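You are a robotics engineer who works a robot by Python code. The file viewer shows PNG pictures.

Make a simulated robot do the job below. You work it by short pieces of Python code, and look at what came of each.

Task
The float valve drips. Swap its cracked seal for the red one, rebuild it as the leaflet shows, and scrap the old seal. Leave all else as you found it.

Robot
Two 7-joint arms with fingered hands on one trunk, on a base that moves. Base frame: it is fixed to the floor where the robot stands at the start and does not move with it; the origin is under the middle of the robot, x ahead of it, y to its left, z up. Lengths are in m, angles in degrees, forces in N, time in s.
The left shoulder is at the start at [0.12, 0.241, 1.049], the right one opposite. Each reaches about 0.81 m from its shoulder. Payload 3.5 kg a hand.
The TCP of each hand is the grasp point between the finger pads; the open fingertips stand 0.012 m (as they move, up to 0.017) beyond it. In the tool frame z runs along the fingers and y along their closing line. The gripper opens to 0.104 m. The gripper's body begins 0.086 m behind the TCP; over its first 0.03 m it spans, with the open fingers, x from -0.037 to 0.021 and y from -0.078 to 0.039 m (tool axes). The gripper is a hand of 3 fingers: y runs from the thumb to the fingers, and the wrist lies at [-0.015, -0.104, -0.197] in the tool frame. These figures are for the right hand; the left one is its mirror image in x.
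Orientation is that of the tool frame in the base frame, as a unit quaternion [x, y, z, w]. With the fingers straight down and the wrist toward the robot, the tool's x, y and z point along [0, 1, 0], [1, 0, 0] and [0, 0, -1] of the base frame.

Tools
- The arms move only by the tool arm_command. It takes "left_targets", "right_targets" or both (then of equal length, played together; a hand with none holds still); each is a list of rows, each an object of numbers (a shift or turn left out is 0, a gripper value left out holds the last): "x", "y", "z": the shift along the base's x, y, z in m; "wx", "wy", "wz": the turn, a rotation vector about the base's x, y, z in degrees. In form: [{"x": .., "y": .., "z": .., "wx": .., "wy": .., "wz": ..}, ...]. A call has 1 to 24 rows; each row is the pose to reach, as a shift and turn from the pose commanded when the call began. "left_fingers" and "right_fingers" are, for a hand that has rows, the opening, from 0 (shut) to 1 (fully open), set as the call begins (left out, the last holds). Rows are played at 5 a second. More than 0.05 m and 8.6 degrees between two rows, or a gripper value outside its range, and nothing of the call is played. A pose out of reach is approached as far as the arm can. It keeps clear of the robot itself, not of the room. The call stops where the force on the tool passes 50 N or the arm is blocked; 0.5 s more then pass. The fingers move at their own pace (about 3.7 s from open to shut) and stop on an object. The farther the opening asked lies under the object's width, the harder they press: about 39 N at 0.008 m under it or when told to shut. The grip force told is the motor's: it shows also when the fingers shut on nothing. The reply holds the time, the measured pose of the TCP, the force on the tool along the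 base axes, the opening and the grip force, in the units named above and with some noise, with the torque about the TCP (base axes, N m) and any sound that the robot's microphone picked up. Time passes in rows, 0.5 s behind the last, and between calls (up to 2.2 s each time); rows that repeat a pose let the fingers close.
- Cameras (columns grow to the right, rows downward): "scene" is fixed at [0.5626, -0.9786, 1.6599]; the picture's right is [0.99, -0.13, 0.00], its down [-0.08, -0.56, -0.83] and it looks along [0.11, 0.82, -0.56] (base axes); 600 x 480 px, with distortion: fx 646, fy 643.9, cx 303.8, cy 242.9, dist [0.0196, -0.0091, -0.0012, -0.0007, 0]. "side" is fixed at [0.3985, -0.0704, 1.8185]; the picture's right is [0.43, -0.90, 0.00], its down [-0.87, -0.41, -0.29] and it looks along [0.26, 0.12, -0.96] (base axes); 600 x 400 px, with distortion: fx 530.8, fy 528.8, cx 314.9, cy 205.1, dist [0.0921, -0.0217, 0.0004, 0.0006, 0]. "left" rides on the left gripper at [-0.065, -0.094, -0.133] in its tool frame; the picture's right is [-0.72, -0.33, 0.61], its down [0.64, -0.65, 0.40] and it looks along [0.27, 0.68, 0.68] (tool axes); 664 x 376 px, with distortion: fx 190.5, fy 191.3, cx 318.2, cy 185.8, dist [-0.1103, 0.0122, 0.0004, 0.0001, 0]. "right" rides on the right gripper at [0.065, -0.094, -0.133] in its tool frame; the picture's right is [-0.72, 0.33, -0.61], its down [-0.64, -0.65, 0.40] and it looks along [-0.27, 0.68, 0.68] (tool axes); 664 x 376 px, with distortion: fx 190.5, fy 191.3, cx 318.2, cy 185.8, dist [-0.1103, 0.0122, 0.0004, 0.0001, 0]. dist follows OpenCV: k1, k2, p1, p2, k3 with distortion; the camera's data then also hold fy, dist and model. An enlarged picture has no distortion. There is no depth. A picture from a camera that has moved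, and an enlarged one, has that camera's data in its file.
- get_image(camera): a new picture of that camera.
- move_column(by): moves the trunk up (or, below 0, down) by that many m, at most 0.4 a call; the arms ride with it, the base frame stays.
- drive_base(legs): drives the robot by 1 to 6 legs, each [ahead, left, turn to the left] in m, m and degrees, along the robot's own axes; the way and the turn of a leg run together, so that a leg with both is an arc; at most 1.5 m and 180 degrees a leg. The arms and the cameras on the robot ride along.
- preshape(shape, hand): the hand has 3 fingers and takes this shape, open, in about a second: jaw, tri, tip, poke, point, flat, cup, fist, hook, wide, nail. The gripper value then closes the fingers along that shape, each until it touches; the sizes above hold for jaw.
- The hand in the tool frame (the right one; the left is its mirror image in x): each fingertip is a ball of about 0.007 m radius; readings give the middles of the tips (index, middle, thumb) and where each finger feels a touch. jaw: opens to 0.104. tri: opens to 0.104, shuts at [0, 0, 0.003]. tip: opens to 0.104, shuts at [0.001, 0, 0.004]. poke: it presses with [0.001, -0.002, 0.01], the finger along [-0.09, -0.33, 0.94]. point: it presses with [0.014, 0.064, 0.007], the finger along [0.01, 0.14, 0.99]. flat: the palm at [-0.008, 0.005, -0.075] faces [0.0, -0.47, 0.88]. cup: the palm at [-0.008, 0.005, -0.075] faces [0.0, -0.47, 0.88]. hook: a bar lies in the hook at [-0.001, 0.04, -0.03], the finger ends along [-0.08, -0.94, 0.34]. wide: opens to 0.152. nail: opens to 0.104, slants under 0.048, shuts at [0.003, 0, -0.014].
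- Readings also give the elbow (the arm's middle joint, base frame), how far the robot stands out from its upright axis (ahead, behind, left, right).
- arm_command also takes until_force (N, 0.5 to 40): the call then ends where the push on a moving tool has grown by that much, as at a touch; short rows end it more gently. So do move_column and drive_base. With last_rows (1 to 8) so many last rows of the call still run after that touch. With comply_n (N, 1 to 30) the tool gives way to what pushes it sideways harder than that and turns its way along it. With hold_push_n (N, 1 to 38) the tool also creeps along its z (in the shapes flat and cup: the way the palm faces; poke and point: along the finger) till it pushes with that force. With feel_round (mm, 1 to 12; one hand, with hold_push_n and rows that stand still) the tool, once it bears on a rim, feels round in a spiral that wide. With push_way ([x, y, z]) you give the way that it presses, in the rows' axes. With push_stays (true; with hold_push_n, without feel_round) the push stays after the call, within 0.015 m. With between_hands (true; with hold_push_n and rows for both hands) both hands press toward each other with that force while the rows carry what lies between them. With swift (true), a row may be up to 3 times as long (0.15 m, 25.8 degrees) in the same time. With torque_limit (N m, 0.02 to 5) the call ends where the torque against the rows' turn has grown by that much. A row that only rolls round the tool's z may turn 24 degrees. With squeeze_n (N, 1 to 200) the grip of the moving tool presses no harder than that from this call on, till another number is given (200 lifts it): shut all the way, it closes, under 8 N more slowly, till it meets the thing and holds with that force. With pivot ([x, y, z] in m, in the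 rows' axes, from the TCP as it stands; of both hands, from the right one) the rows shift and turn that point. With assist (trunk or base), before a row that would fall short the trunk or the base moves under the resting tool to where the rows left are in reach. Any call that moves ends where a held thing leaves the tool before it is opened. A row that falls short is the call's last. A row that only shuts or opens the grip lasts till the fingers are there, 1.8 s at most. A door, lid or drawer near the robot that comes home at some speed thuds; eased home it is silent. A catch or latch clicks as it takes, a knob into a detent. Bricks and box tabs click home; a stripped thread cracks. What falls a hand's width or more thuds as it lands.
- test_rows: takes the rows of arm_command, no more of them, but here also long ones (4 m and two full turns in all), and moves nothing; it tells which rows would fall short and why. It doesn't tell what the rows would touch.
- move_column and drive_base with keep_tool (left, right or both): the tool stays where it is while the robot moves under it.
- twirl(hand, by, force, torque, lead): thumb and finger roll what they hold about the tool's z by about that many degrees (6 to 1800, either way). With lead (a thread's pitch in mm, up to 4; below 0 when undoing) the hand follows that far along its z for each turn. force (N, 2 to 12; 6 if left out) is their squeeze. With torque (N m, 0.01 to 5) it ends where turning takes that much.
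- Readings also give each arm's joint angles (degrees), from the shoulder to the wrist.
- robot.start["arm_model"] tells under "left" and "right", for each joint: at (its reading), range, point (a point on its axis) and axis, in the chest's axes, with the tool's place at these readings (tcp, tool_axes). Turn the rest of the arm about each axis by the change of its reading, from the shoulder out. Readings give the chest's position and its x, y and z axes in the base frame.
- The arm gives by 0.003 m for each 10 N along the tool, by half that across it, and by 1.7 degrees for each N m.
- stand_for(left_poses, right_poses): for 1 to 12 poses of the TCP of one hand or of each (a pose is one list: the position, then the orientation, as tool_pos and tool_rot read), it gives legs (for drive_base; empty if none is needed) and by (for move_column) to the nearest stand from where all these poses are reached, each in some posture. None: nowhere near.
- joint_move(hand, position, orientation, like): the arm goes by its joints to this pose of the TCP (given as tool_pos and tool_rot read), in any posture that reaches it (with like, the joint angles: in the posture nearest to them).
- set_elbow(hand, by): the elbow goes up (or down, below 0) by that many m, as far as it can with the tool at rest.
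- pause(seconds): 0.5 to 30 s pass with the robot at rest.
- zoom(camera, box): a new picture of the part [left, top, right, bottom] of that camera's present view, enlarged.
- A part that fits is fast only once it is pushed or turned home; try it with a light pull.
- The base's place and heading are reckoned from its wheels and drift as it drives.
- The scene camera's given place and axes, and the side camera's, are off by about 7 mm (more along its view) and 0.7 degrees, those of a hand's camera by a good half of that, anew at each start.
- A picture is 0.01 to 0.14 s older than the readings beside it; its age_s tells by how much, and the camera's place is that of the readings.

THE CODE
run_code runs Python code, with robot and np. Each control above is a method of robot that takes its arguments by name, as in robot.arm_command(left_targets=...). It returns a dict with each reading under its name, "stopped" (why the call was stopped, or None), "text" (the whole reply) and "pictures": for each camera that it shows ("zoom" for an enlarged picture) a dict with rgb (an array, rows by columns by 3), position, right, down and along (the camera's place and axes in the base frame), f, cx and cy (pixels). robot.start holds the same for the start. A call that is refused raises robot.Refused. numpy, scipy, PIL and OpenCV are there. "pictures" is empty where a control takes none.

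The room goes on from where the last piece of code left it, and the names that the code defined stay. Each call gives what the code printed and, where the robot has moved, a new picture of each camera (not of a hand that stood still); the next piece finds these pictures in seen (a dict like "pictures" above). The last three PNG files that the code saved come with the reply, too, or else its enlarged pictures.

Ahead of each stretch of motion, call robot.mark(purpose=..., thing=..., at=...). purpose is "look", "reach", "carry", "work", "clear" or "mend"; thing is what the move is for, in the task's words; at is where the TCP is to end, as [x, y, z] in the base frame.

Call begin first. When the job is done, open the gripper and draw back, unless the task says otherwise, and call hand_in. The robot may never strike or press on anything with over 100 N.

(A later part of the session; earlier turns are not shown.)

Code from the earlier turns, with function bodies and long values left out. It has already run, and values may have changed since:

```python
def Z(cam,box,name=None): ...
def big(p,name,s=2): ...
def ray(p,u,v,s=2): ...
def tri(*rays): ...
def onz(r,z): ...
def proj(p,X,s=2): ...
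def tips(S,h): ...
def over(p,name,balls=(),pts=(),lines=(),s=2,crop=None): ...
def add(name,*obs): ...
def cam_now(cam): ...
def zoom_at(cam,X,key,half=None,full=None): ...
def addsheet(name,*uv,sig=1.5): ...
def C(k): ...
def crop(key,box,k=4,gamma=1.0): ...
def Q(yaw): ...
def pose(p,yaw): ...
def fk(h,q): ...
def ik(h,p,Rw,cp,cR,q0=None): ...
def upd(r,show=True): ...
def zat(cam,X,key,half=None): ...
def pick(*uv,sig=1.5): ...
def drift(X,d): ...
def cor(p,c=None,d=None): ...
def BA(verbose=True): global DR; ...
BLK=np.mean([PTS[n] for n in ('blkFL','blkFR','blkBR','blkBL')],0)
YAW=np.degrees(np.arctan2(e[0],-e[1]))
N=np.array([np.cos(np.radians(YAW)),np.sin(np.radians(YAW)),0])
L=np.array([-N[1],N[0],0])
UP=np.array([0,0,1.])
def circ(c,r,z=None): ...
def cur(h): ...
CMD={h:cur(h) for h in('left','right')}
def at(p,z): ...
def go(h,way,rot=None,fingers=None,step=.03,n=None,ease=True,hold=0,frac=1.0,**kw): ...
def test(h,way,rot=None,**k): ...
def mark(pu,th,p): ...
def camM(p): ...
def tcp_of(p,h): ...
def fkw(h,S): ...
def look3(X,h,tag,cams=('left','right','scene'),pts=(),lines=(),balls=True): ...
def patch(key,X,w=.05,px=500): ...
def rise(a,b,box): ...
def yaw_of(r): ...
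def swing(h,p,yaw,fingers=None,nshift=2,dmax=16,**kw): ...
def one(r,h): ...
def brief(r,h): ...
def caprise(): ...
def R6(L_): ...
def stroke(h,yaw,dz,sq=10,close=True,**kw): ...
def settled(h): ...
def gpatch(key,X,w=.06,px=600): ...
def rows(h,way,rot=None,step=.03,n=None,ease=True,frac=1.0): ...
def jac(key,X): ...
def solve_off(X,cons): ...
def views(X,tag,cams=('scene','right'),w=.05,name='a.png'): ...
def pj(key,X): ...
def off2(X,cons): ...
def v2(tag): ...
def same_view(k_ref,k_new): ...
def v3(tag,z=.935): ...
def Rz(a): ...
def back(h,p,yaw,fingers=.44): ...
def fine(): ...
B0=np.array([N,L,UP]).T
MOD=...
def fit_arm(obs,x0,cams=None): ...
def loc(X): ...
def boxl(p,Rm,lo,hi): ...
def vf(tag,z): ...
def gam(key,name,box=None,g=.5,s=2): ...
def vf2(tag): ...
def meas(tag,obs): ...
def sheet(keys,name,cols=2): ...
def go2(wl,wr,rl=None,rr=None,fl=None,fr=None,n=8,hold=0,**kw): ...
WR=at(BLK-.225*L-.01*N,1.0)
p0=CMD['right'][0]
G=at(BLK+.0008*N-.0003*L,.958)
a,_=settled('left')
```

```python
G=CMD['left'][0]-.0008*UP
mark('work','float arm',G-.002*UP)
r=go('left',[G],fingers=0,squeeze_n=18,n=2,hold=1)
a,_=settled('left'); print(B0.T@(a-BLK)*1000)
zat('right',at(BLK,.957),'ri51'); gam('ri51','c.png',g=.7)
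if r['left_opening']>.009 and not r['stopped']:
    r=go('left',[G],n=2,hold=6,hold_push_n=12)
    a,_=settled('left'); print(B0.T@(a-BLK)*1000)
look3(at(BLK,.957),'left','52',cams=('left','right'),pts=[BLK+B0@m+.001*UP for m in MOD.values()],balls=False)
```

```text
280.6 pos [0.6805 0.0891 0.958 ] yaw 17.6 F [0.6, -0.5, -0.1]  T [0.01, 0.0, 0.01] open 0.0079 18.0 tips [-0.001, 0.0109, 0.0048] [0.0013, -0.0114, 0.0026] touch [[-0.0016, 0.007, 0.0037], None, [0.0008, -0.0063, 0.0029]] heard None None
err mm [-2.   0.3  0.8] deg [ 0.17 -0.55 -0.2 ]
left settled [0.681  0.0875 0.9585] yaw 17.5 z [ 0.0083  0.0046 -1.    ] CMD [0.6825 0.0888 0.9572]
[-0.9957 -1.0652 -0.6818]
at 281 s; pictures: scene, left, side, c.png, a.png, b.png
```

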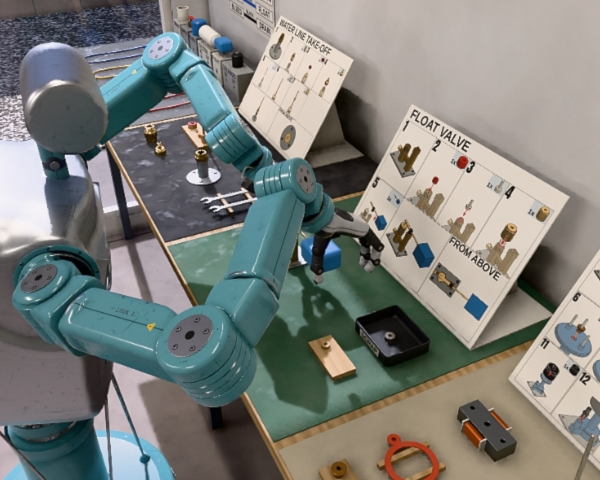

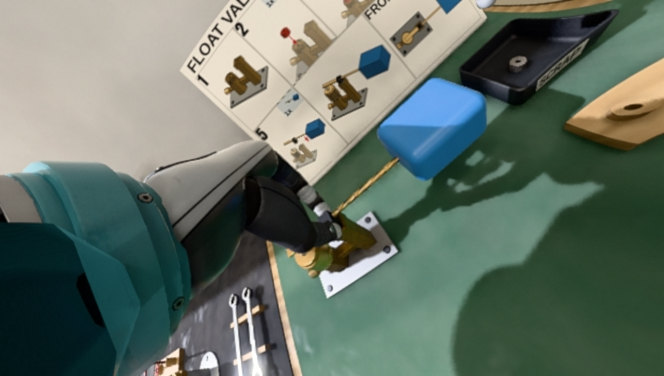

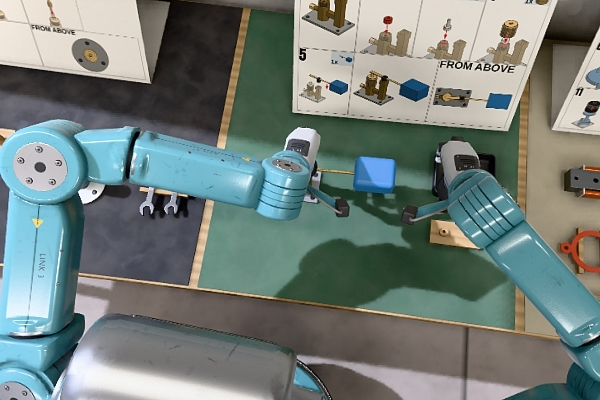

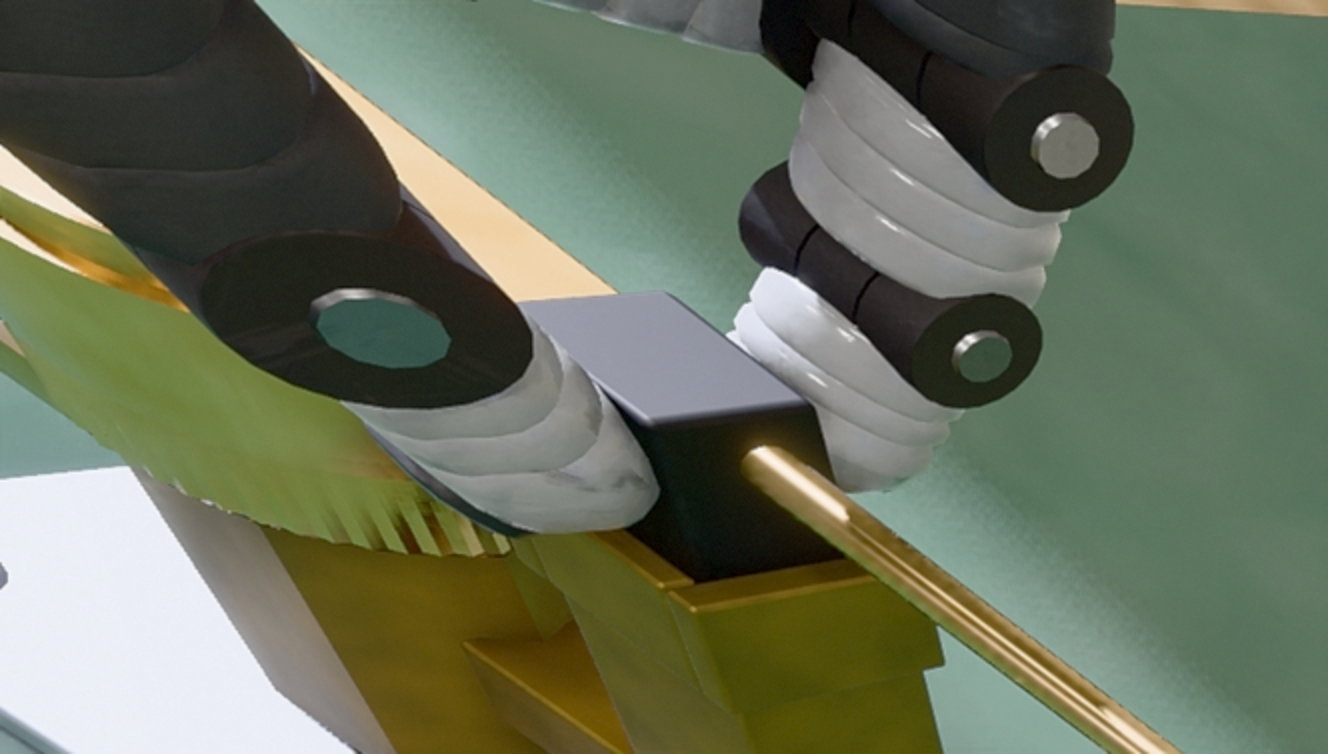

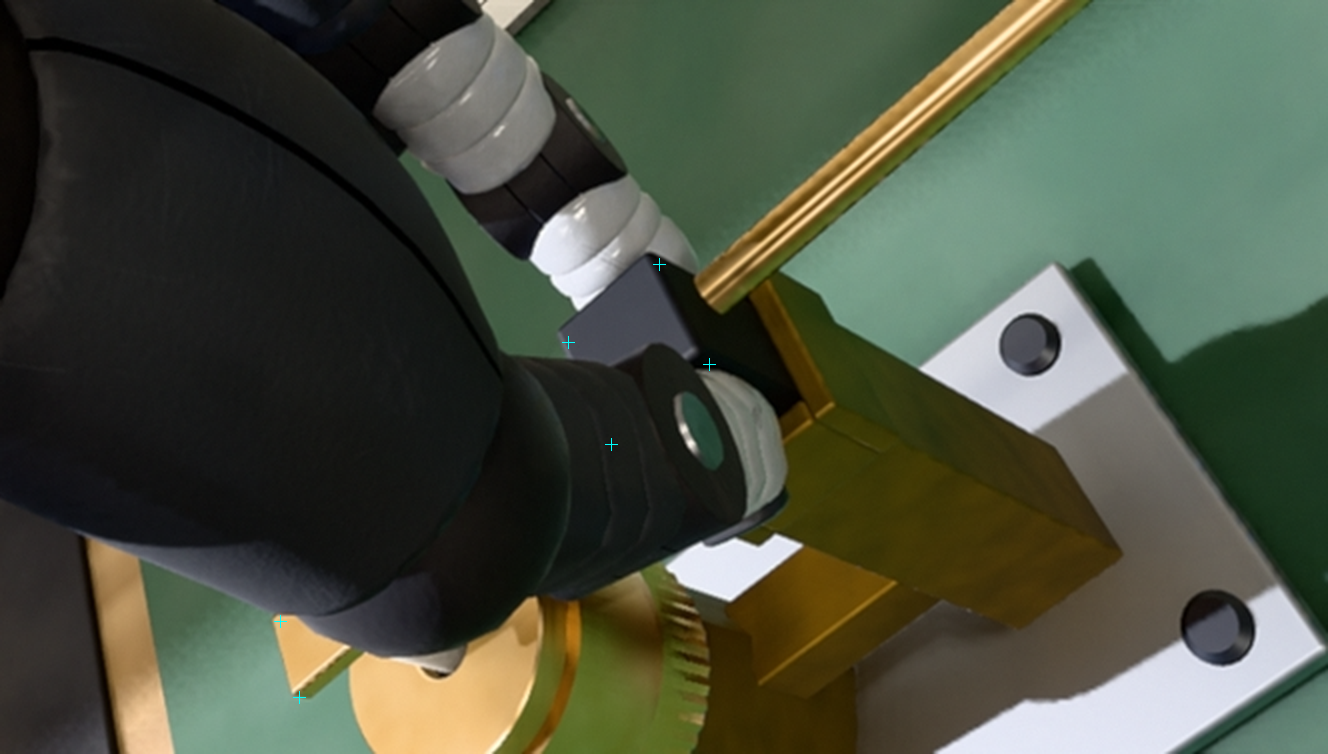

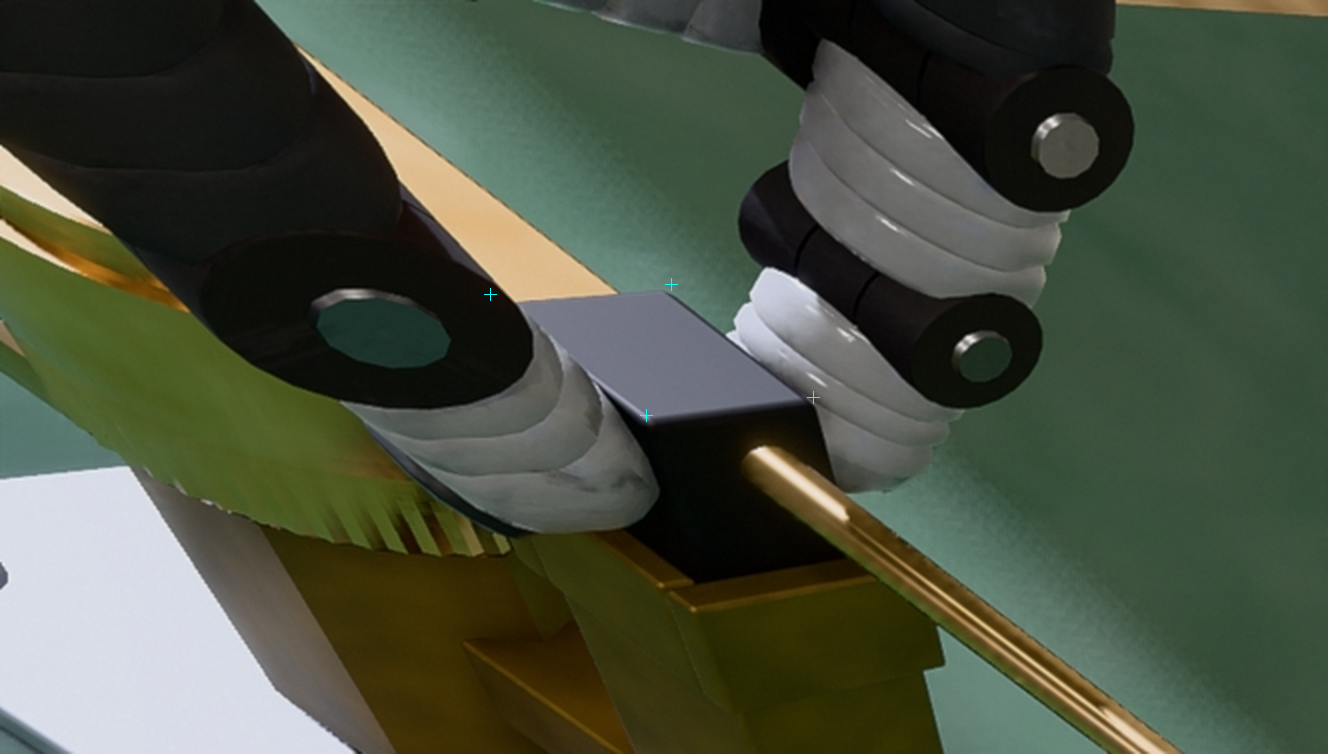

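```python
G=CMD['left'][0]
mark('work','float arm',G-.002*UP)
r=go('left',[G],rot=Q(YAW-1.5),n=2,hold=5,hold_push_n=12)
print(r['text'])
a,_=settled('left'); print(B0.T@(a-BLK)*1000)
look3(at(BLK,.957),'left','53',cams=('left','right'),pts=[BLK+B0@m+.001*UP for m in MOD.values()],balls=False)
```

```text
282.1 pos [0.6809 0.089  0.9559] yaw 16.4 F [-2.0, -1.8, 11.6] [-2.15, -1.15, 12.39] T [-0.03, 0.01, 0.0] open 0.0084 18.6 tips [-0.001, 0.0109, 0.0048] [0.0013, -0.0114, 0.0026] touch [[-0.0014, 0.0086, 0.0041], None, [0.0007, -0.0066, 0.0029]] heard snap None
err mm [-1.6  0.2 -1.3] deg [ 0.14 -0.96  0.15]
time_s: 282.1
left_tool_pos: [0.6809, 0.089, 0.9559]
left_tool_rot: [0.599, 0.801, 0.006, 0.006]
left_ft_force: [-2.0, -1.8, 11.6]
left_mean force: [-2.15, -1.15, 12.39]
left_ft_torque: [-0.03, 0.01, 0.0]
left_opening: 0.0084
left_finger_force: 18.6
left_shape: tip
left_fingertips: [[-0.001, 0.0109, 0.0048], [0.0084, -0.002, -0.0588], [0.0013, -0.0114, 0.0026]]
left_touch: [[-0.0014, 0.0086, 0.0041], -, [0.0007, -0.0066, 0.0029]]
left_joint angles: [137.6, 9.5, -104.9, 101.6, 80.8, -79.3, 98.8]
left_elbow: [0.4746, 0.3323, 1.2025]
right_tool_pos: [0.7398, -0.1301, 1.0002]
right_tool_rot: [0.589, 0.808, 0.003, 0.001]
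right_ft_force: [0.3, -0.3, 0.5]
right_mean force: [0.26, -0.05, 0.04]
right_ft_torque: [0.02, 0.03, 0.0]
right_opening: 0.0747
right_finger_force: 0.1
right_shape: jaw
right_fingertips: [[0.0051, 0.043, 0.0043], [-0.0107, 0.0437, 0.0044], [-0.0003, -0.0448, 0.0027]]
right_joint angles: [124.0, 57.5, -83.6, 113.3, -100.6, 81.3, -130.3]
right_elbow: [0.5272, -0.4157, 1.1152]
left joints allow a turn about the tool's z of: [160.0, -90.0]
trunk travel left (down, up): [-0.151, 0.603]
robot x, y, heading: [0.1446, 0.0051, 10.5]
stands out: [0.63, 0.24, 0.32, 0.546]
chest position: [0.2443, 0.0213, 1.057]
chest axes: [[0.9456, 0.1729, -0.2755], [-0.1799, 0.9837, 0.0001], [0.271, 0.0495, 0.9613]]
heard: snap
left settled [0.6804 0.0873 0.9553] yaw 16.2 z [ 0.0154 -0.0001 -0.9999] CMD [0.6809 0.089  0.9559]
[-1.5828 -1.1106 -3.8668]
at 282 s; pictures: scene, side, a.png, b.png
```

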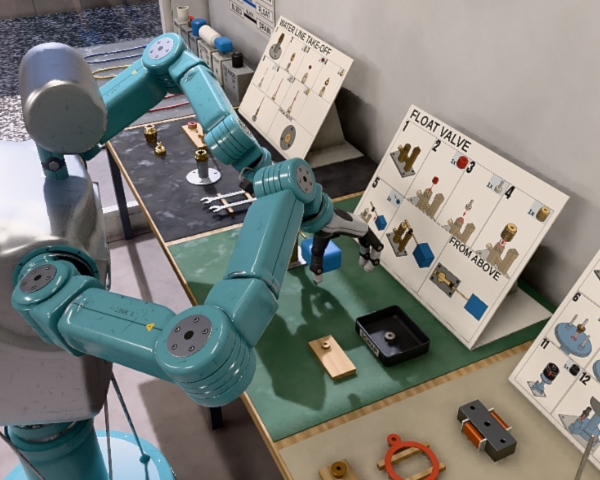

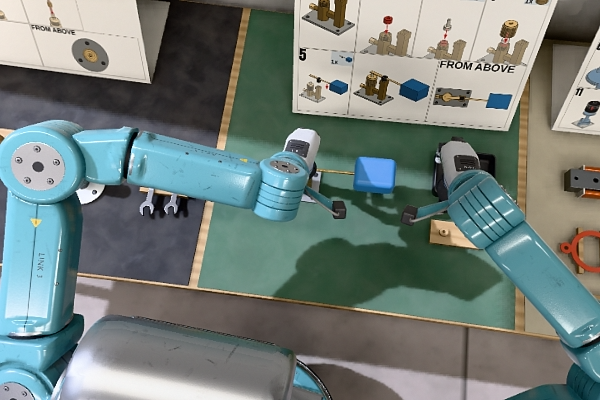

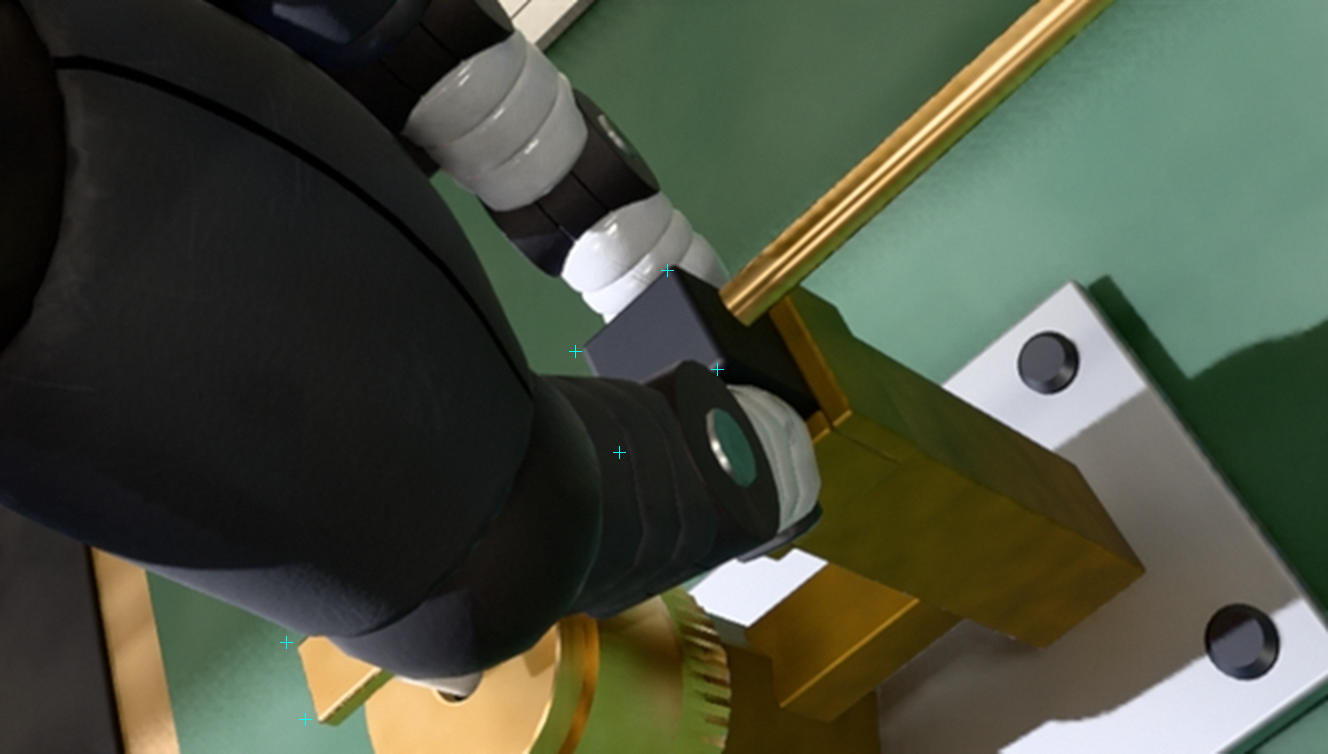

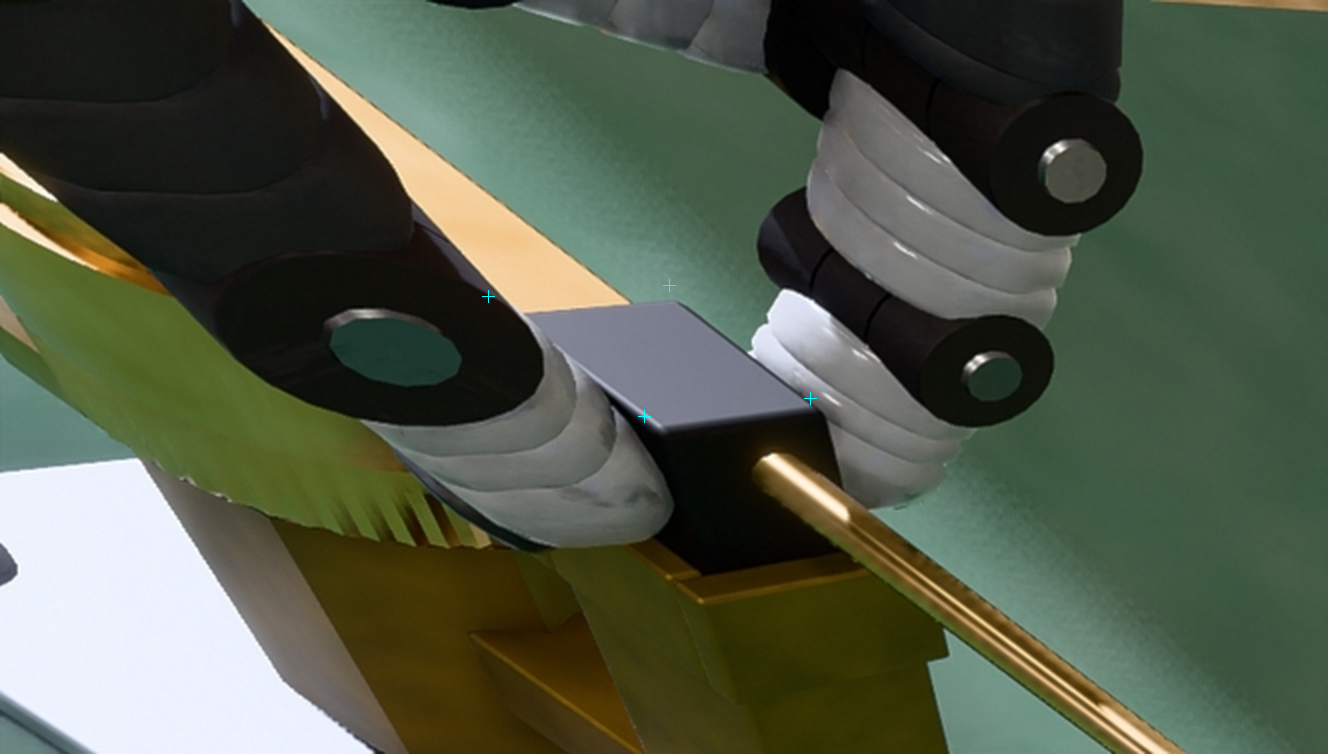

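```python
r=upd(robot.pause(seconds=.5),False); brief(r,'left')
```

```text
282.7 pos [0.6809 0.089  0.9559] yaw 16.4 F [-2.6, -1.0, 11.7] [-2.56, -1.43, 11.71] T [-0.05, 0.01, 0.0] open 0.0084 18.0 tips [-0.001, 0.0109, 0.0048] [0.0013, -0.0114, 0.0026] touch [[-0.0008, 0.0066, 0.0039], None, [0.0001, -0.0072, 0.0029]] heard None None
at 283 s; pictures: scene, side
```

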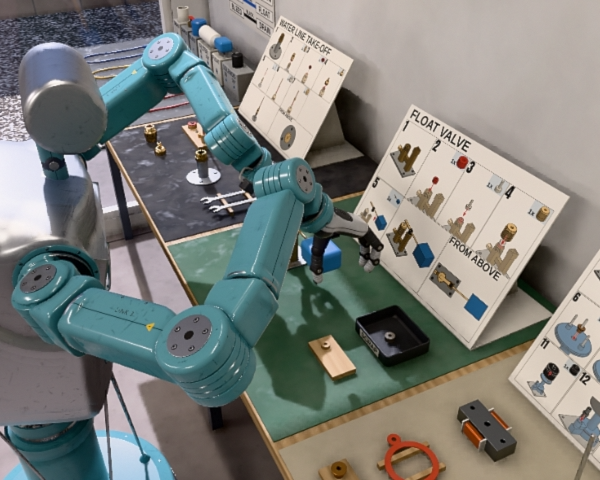

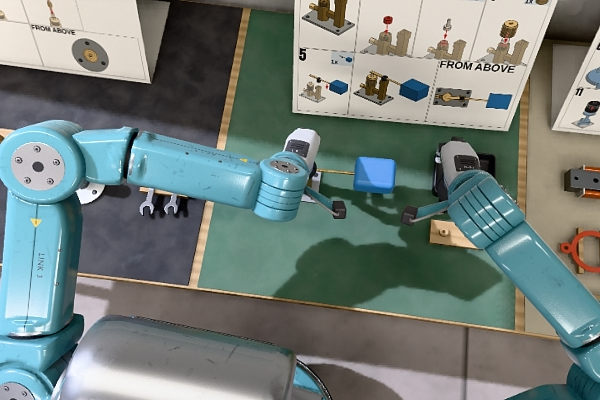

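```python
G=CMD['left'][0]+.0043*UP
mark('work','float arm',at(BLK,.957))
r=go('left',[G],n=4,hold=3)
a,_=settled('left'); print(B0.T@(a-BLK)*1000)
look3(at(BLK,.957),'left','54',cams=('left','right'),pts=[BLK+B0@m+.001*UP for m in MOD.values()],balls=False)
```

```text
284.1 pos [0.6809 0.0904 0.9567] yaw 16.3 F [-3.8, 0.2, 5.7] [-3.62, 0.29, 5.2] T [-0.01, 0.0, -0.03] open 0.0084 18.2 tips [-0.001, 0.0109, 0.0048] [0.0013, -0.0114, 0.0026] touch [[-0.0013, 0.0068, 0.0035], None, [-0.0002, -0.0069, 0.0028]] heard None None
err mm [ 0.   1.4 -3.5] deg [ 0.12  0.34 -0.16]
left settled [0.6801 0.0886 0.9564] yaw 16.3 z [ 0.0118  0.0017 -0.9999] CMD [0.6809 0.089  0.9602]
[-1.4764  0.3076 -2.7739]
at 284 s; pictures: scene, side, a.png, b.png
```

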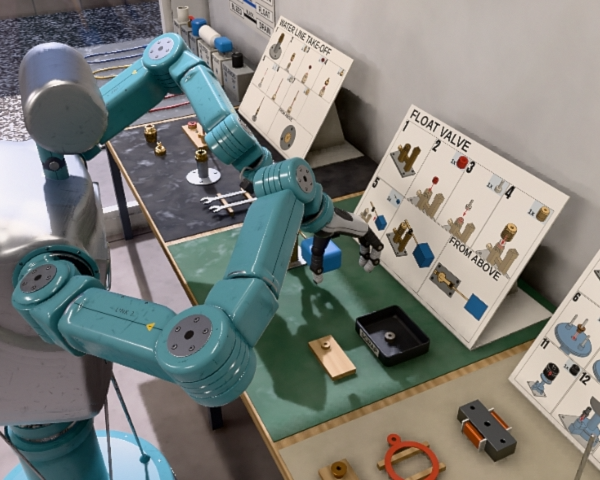

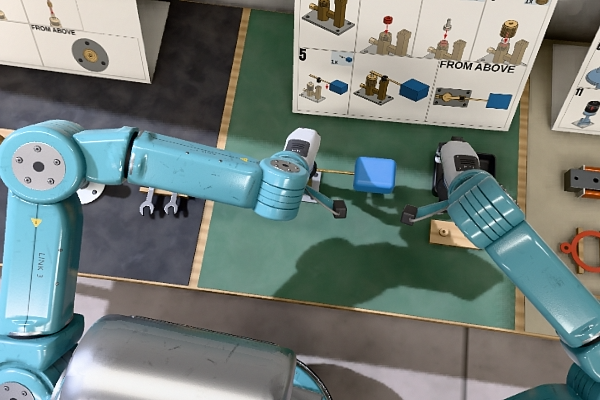

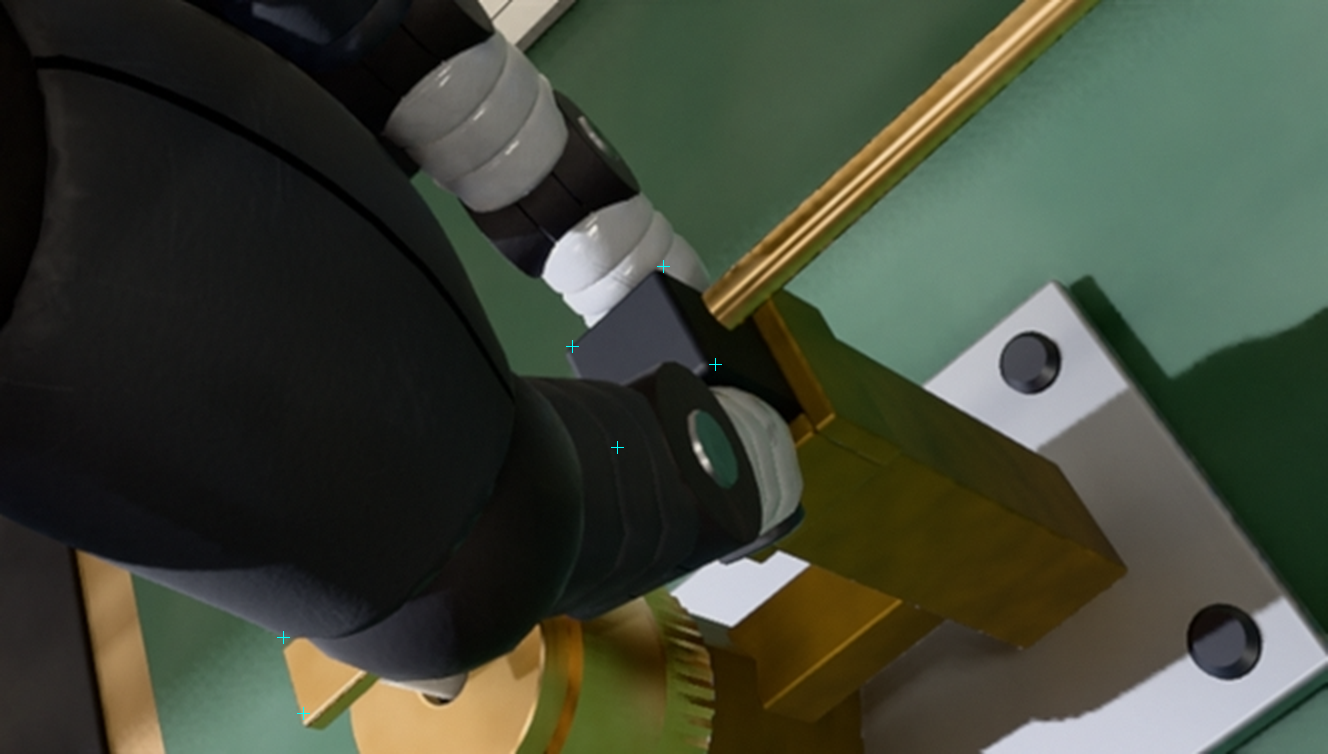

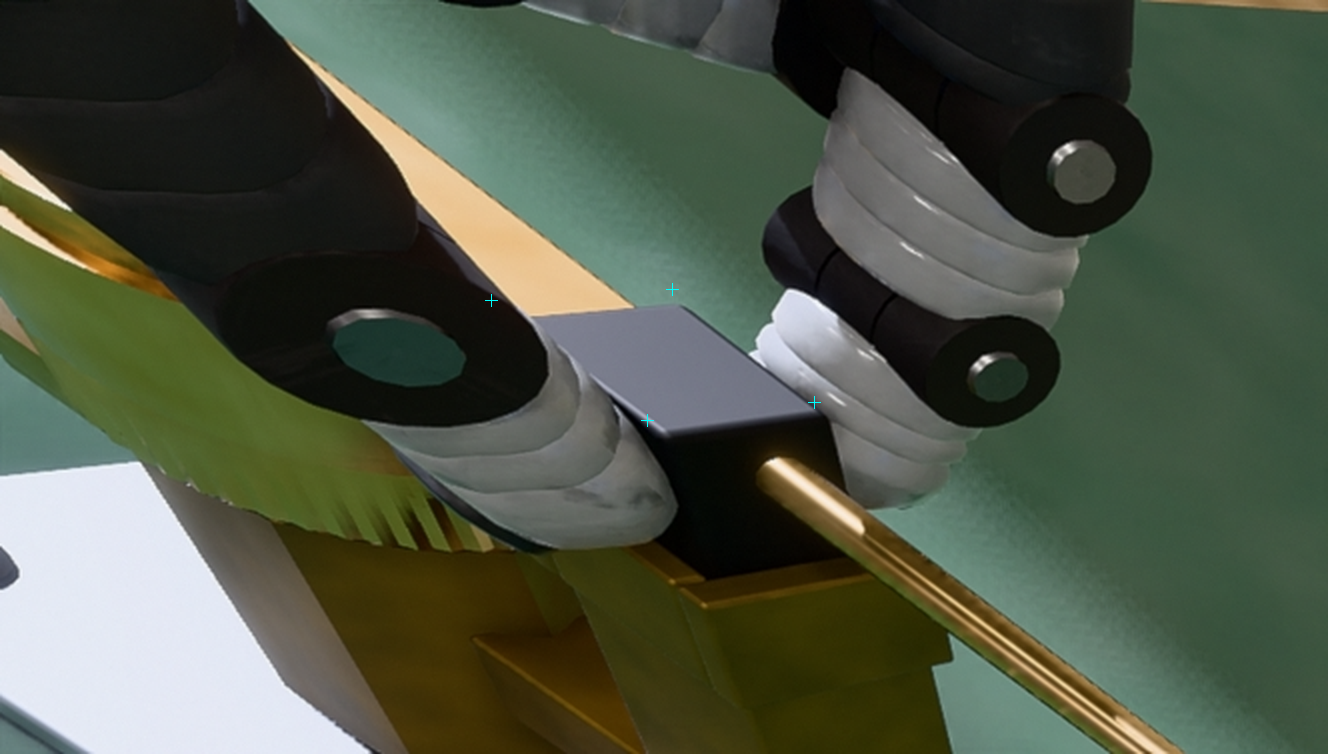

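```python
G=CMD['left'][0]+.0042*UP-np.array([.0006,0,0])
mark('work','float arm',at(BLK,.957))
r=go('left',[G],n=6,hold=3,ease=False,until_force=7.5)
a,_=settled('left'); print(B0.T@(a-BLK)*1000)
look3(at(BLK,.957),'left','55',cams=('left','right'),pts=[BLK+B0@m+.001*UP for m in MOD.values()],balls=False)
```

```text
286.1 pos [0.6811 0.0887 0.9584] yaw 16.3 F [-1.0, 0.1, 0.4] [-1.02, -0.59, 0.32] T [-0.01, -0.02, -0.05] open 0.0084 17.4 tips [-0.001, 0.0109, 0.0048] [-0.0011, -0.0122, 0.0031] touch [[-0.0009, 0.0068, 0.0043], None, [0.0, -0.0076, 0.0022]] heard None None
err mm [ 0.8 -0.3 -6. ] deg [ 0.02  0.41 -0.16]
left settled [0.6817 0.089  0.9573] yaw 16.2 z [ 0.0096  0.0029 -0.9999] CMD [0.6803 0.089  0.9644]
[ 0.0923  0.1697 -1.9333]
at 286 s; pictures: scene, side, a.png, b.png
```

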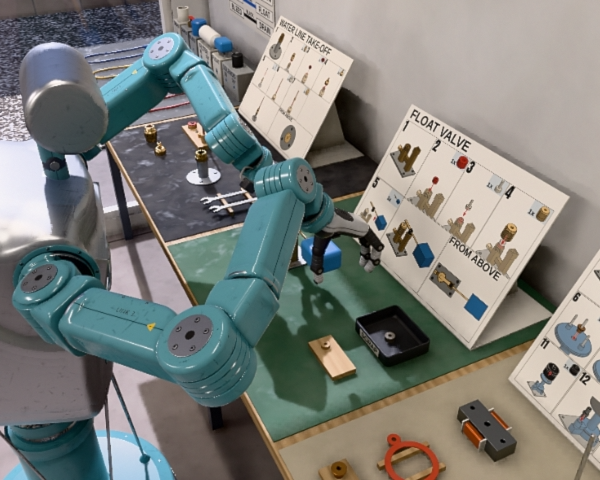

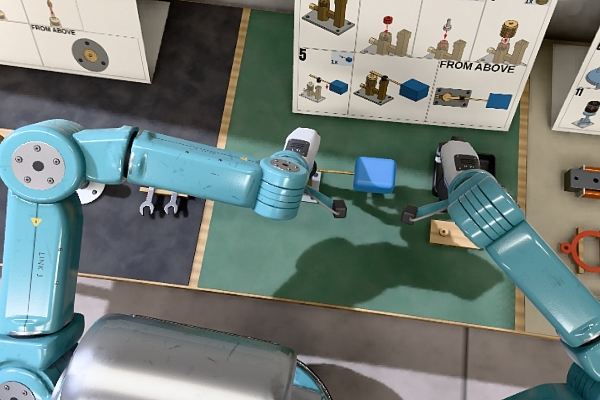

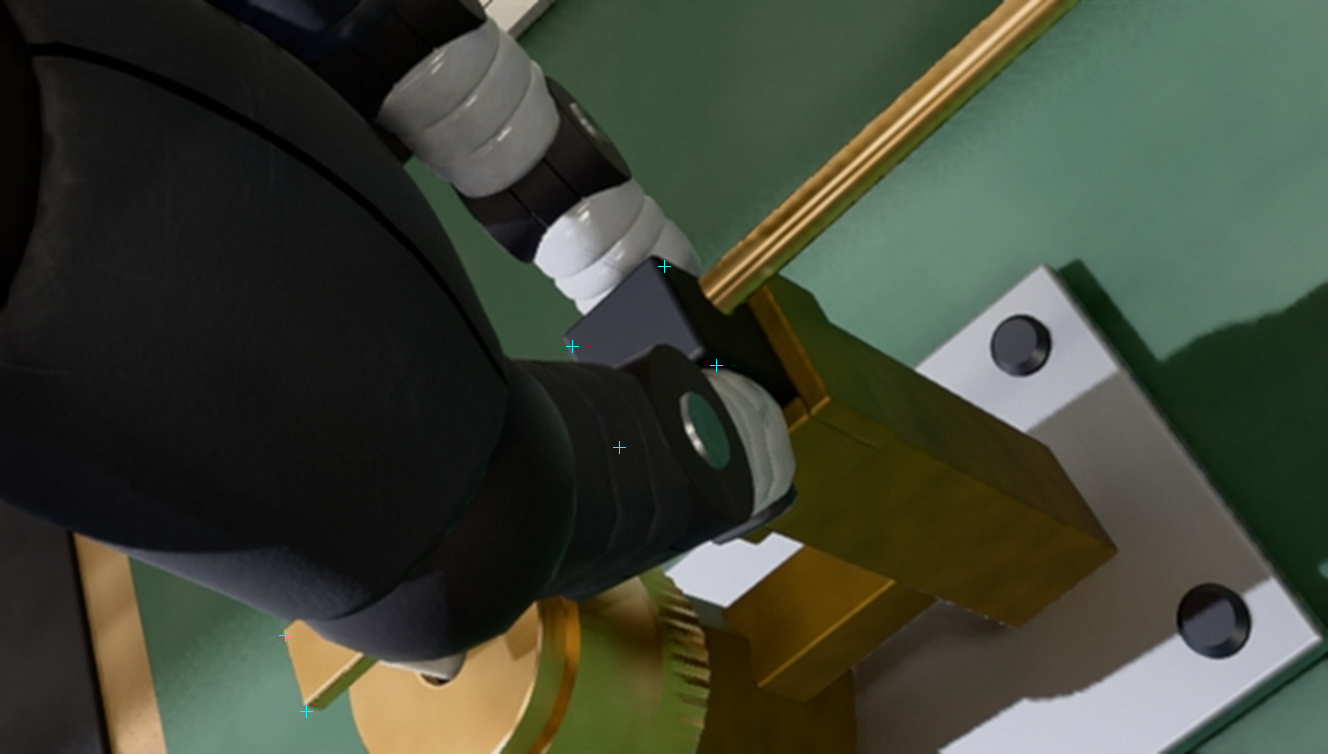

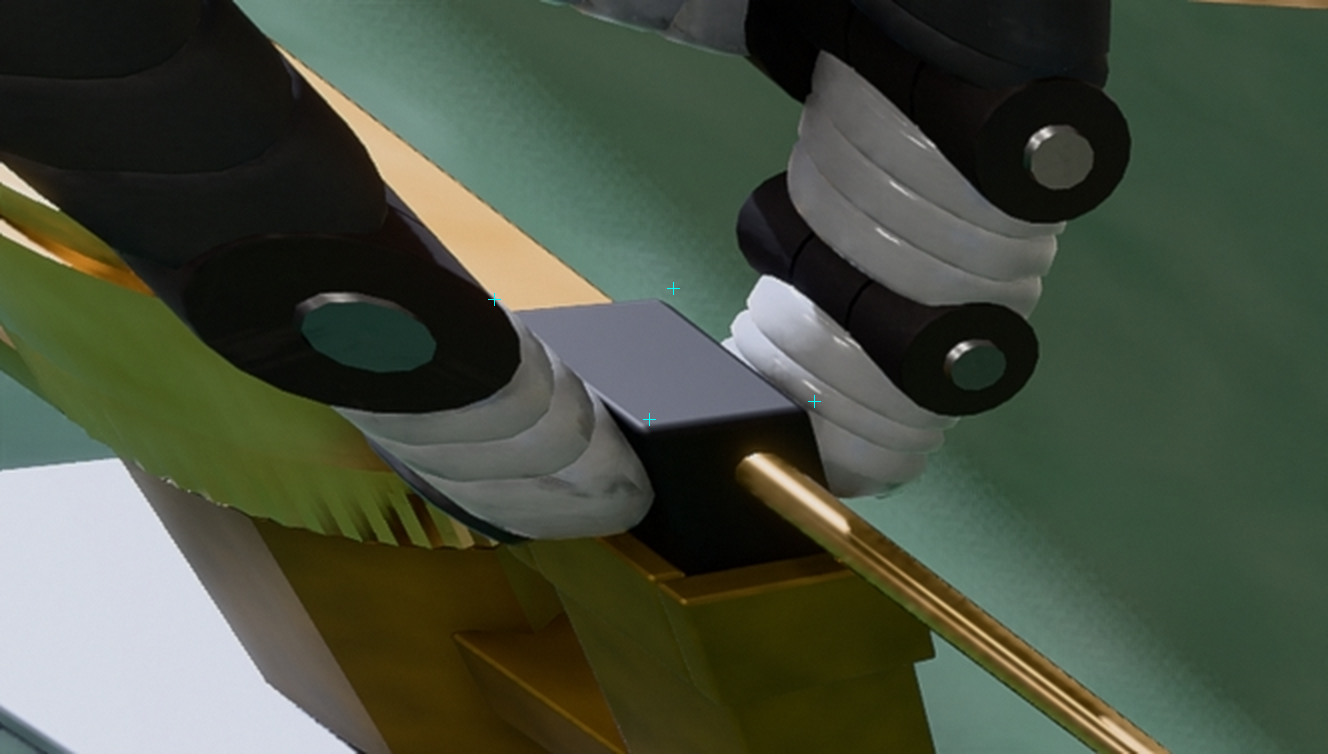

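```python
CMD['left']=(cur('left')[0],CMD['left'][1])
G=CMD['left'][0]+.0022*UP
mark('work','float arm',G)
r=go('left',[G],n=4,hold=3,ease=False,until_force=2.5)
a,_=settled('left'); print(B0.T@(a-BLK)*1000)
look3(at(BLK,.957),'left','56',cams=('left','right'),pts=[BLK+B0@m+.001*UP for m in MOD.values()],balls=False)
```

```text
287.6 pos [0.6811 0.0889 0.9587] yaw 16.3 F [-1.3, 0.0, -0.9]  T [-0.01, 0.02, -0.07] open 0.0076 18.0 tips [-0.001, 0.0109, 0.0048] [-0.0011, -0.0122, 0.0031] touch [[-0.0015, 0.0071, 0.0044], None, [-0.001, -0.0068, 0.0034]] heard None stopped in row 5 (left hand): the force on the tool changed by as much as was asked; the commanded pose now lies on the row's line, as far along as the tool got
err mm [ 0.   0.2 -1.9] deg [ 0.12  0.34 -0.16]
left settled [0.6816 0.0892 0.9575] yaw 16.1 z [ 0.01    0.0025 -0.9999] CMD [0.6811 0.0889 0.9587]
[ 0.0705  0.3843 -1.6389]
at 288 s; pictures: scene, side, a.png, b.png
```

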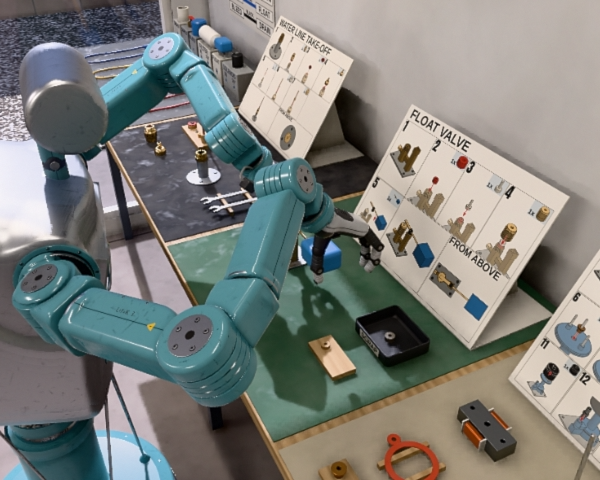

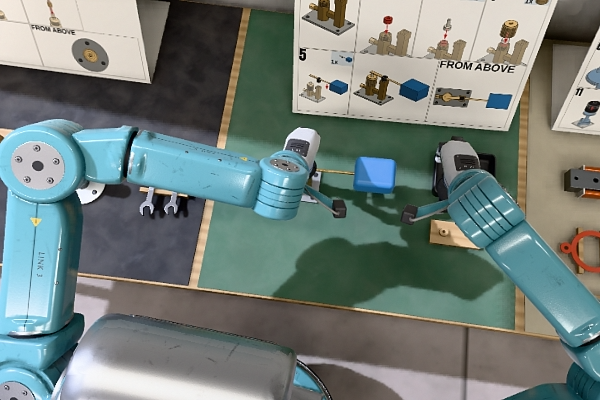

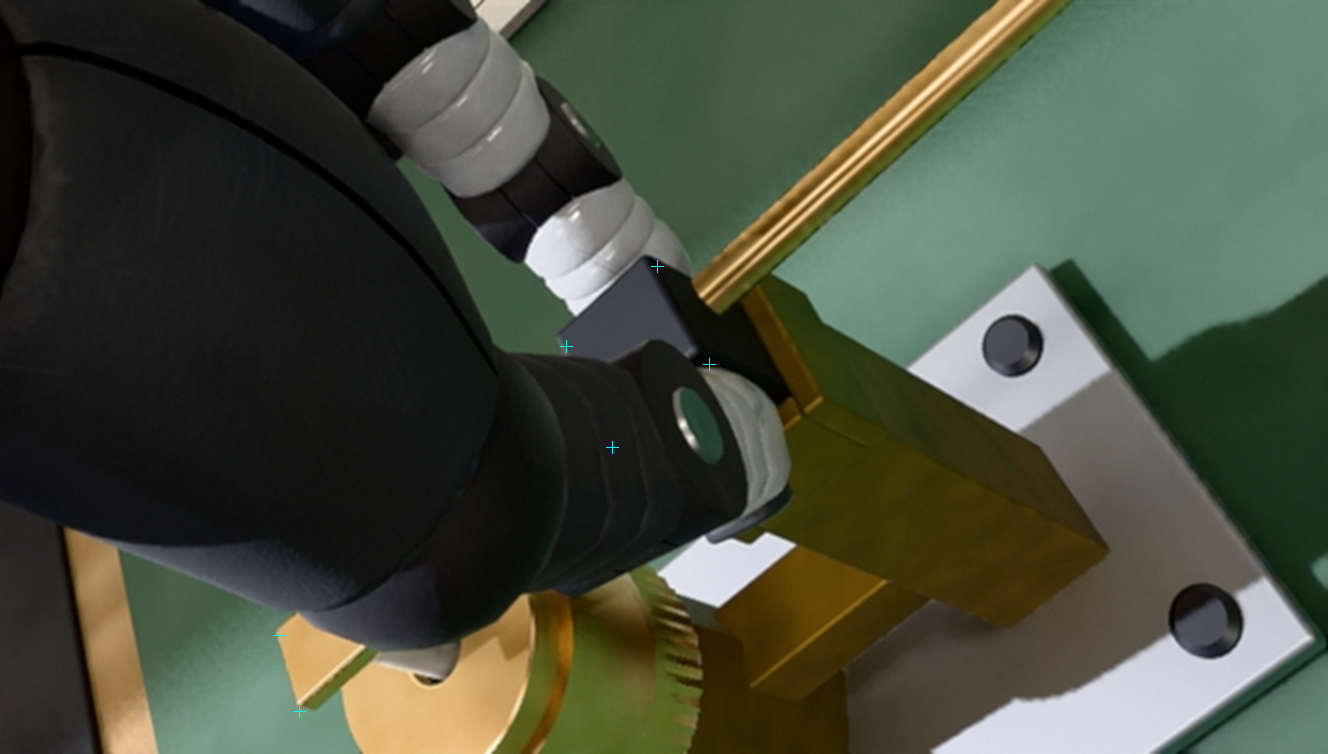

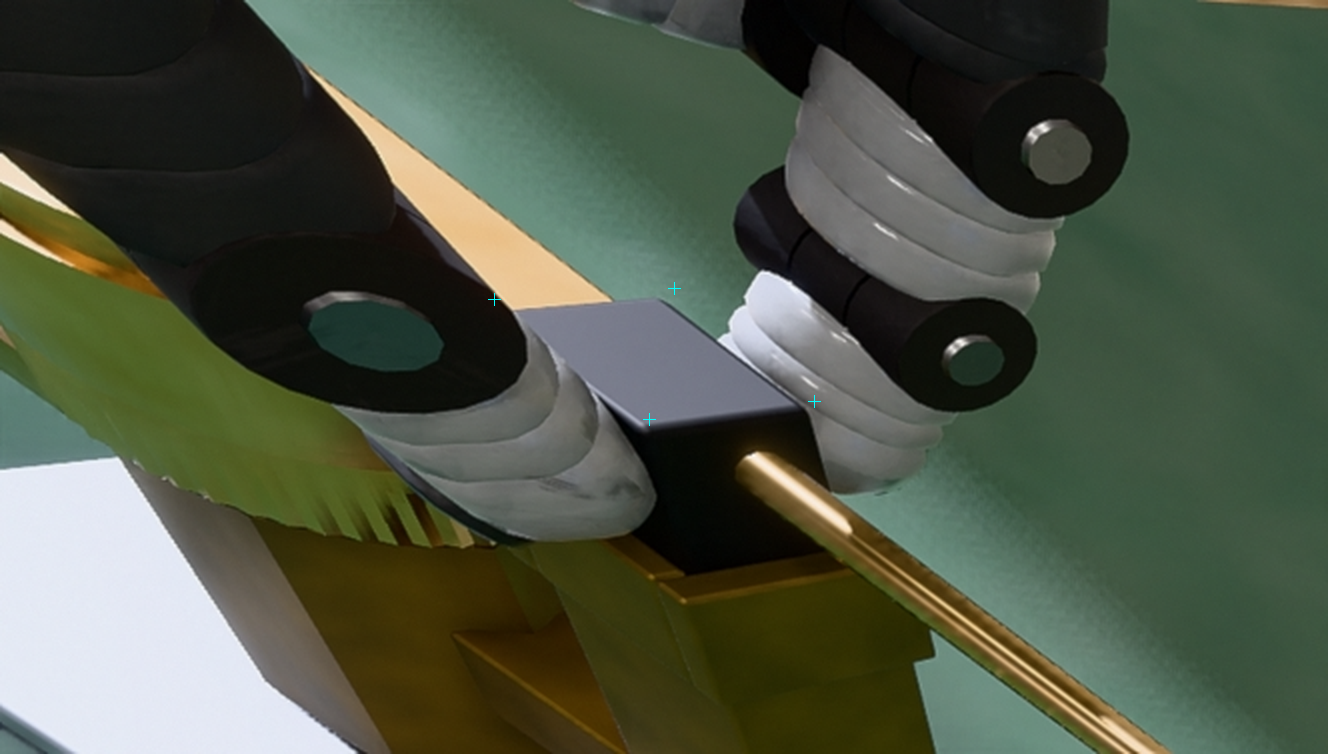

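```python
p0=CMD['left'][0]
WL2=at(BLK+.15*L-.015*N,1.02)
mark('clear','float arm',WL2)
r=go('left',[p0],fingers=.5,n=1)
if r['left_opening']>.025:
    r=go('left',[at(p0+.004*L,.988),at(p0+.06*L-.005*N,1.015),WL2],fingers=.8,n=8)
vf('57',.9592)
```

```text
289.2 pos [0.6808 0.0882 0.9584] yaw 16.3 F [1.1, -1.2, -0.3] [-0.18, -0.09, -0.47] T [-0.04, 0.0, 0.05] open 0.0515 0.0 tips [-0.0003, 0.0329, 0.0046] [-0.0001, -0.0349, 0.0029] touch None heard None None
err mm [-0.3 -0.7 -0.3] deg [ 0.18  0.44 -0.16]
291.3 pos [0.6208 0.2273 1.0193] yaw 16.3 F [-0.2, -0.2, 0.6]  T [-0.03, 0.0, -0.01] open 0.0838 0.2 tips [-0.0001, 0.0492, 0.0037] [0.0005, -0.0496, 0.0037] touch None heard None None
err mm [-0.8  0.2 -0.7] deg [ 0.18  0.44 -0.16]
si {'rimFL': (443, 470), 'rimFR': (578, 487), 'rimBR': (596, 360), 'rimBL': (461, 343), 'blkFL': (467, 415), 'blkFR': (556, 426), 'blkBR': (568, 342), 'blkBL': (479, 331), 'tipF': (146, 369), 'tipB': (155, 311)}
le {'rimFL': (710, 496), 'rimFR': (888, 357), 'rimBR': (713, 272), 'rimBL': (551, 403), 'blkFL': (696, 374), 'blkFR': (815, 278), 'blkBR': (698, 223), 'blkBL': (586, 316), 'tipF': (287, 697), 'tipB': (226, 648)}
ri {'rimFL': (566, 500), 'rimFR': (792, 668), 'rimBR': (1020, 626), 'rimBL': (824, 472), 'blkFL': (594, 377), 'blkFR': (749, 497), 'blkBR': (914, 477), 'blkBL': (773, 365), 'tipF': (6, -82), 'tipB': (176, -68)}
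at 291 s; pictures: scene, left, side, a.png, b.png, c.png
```

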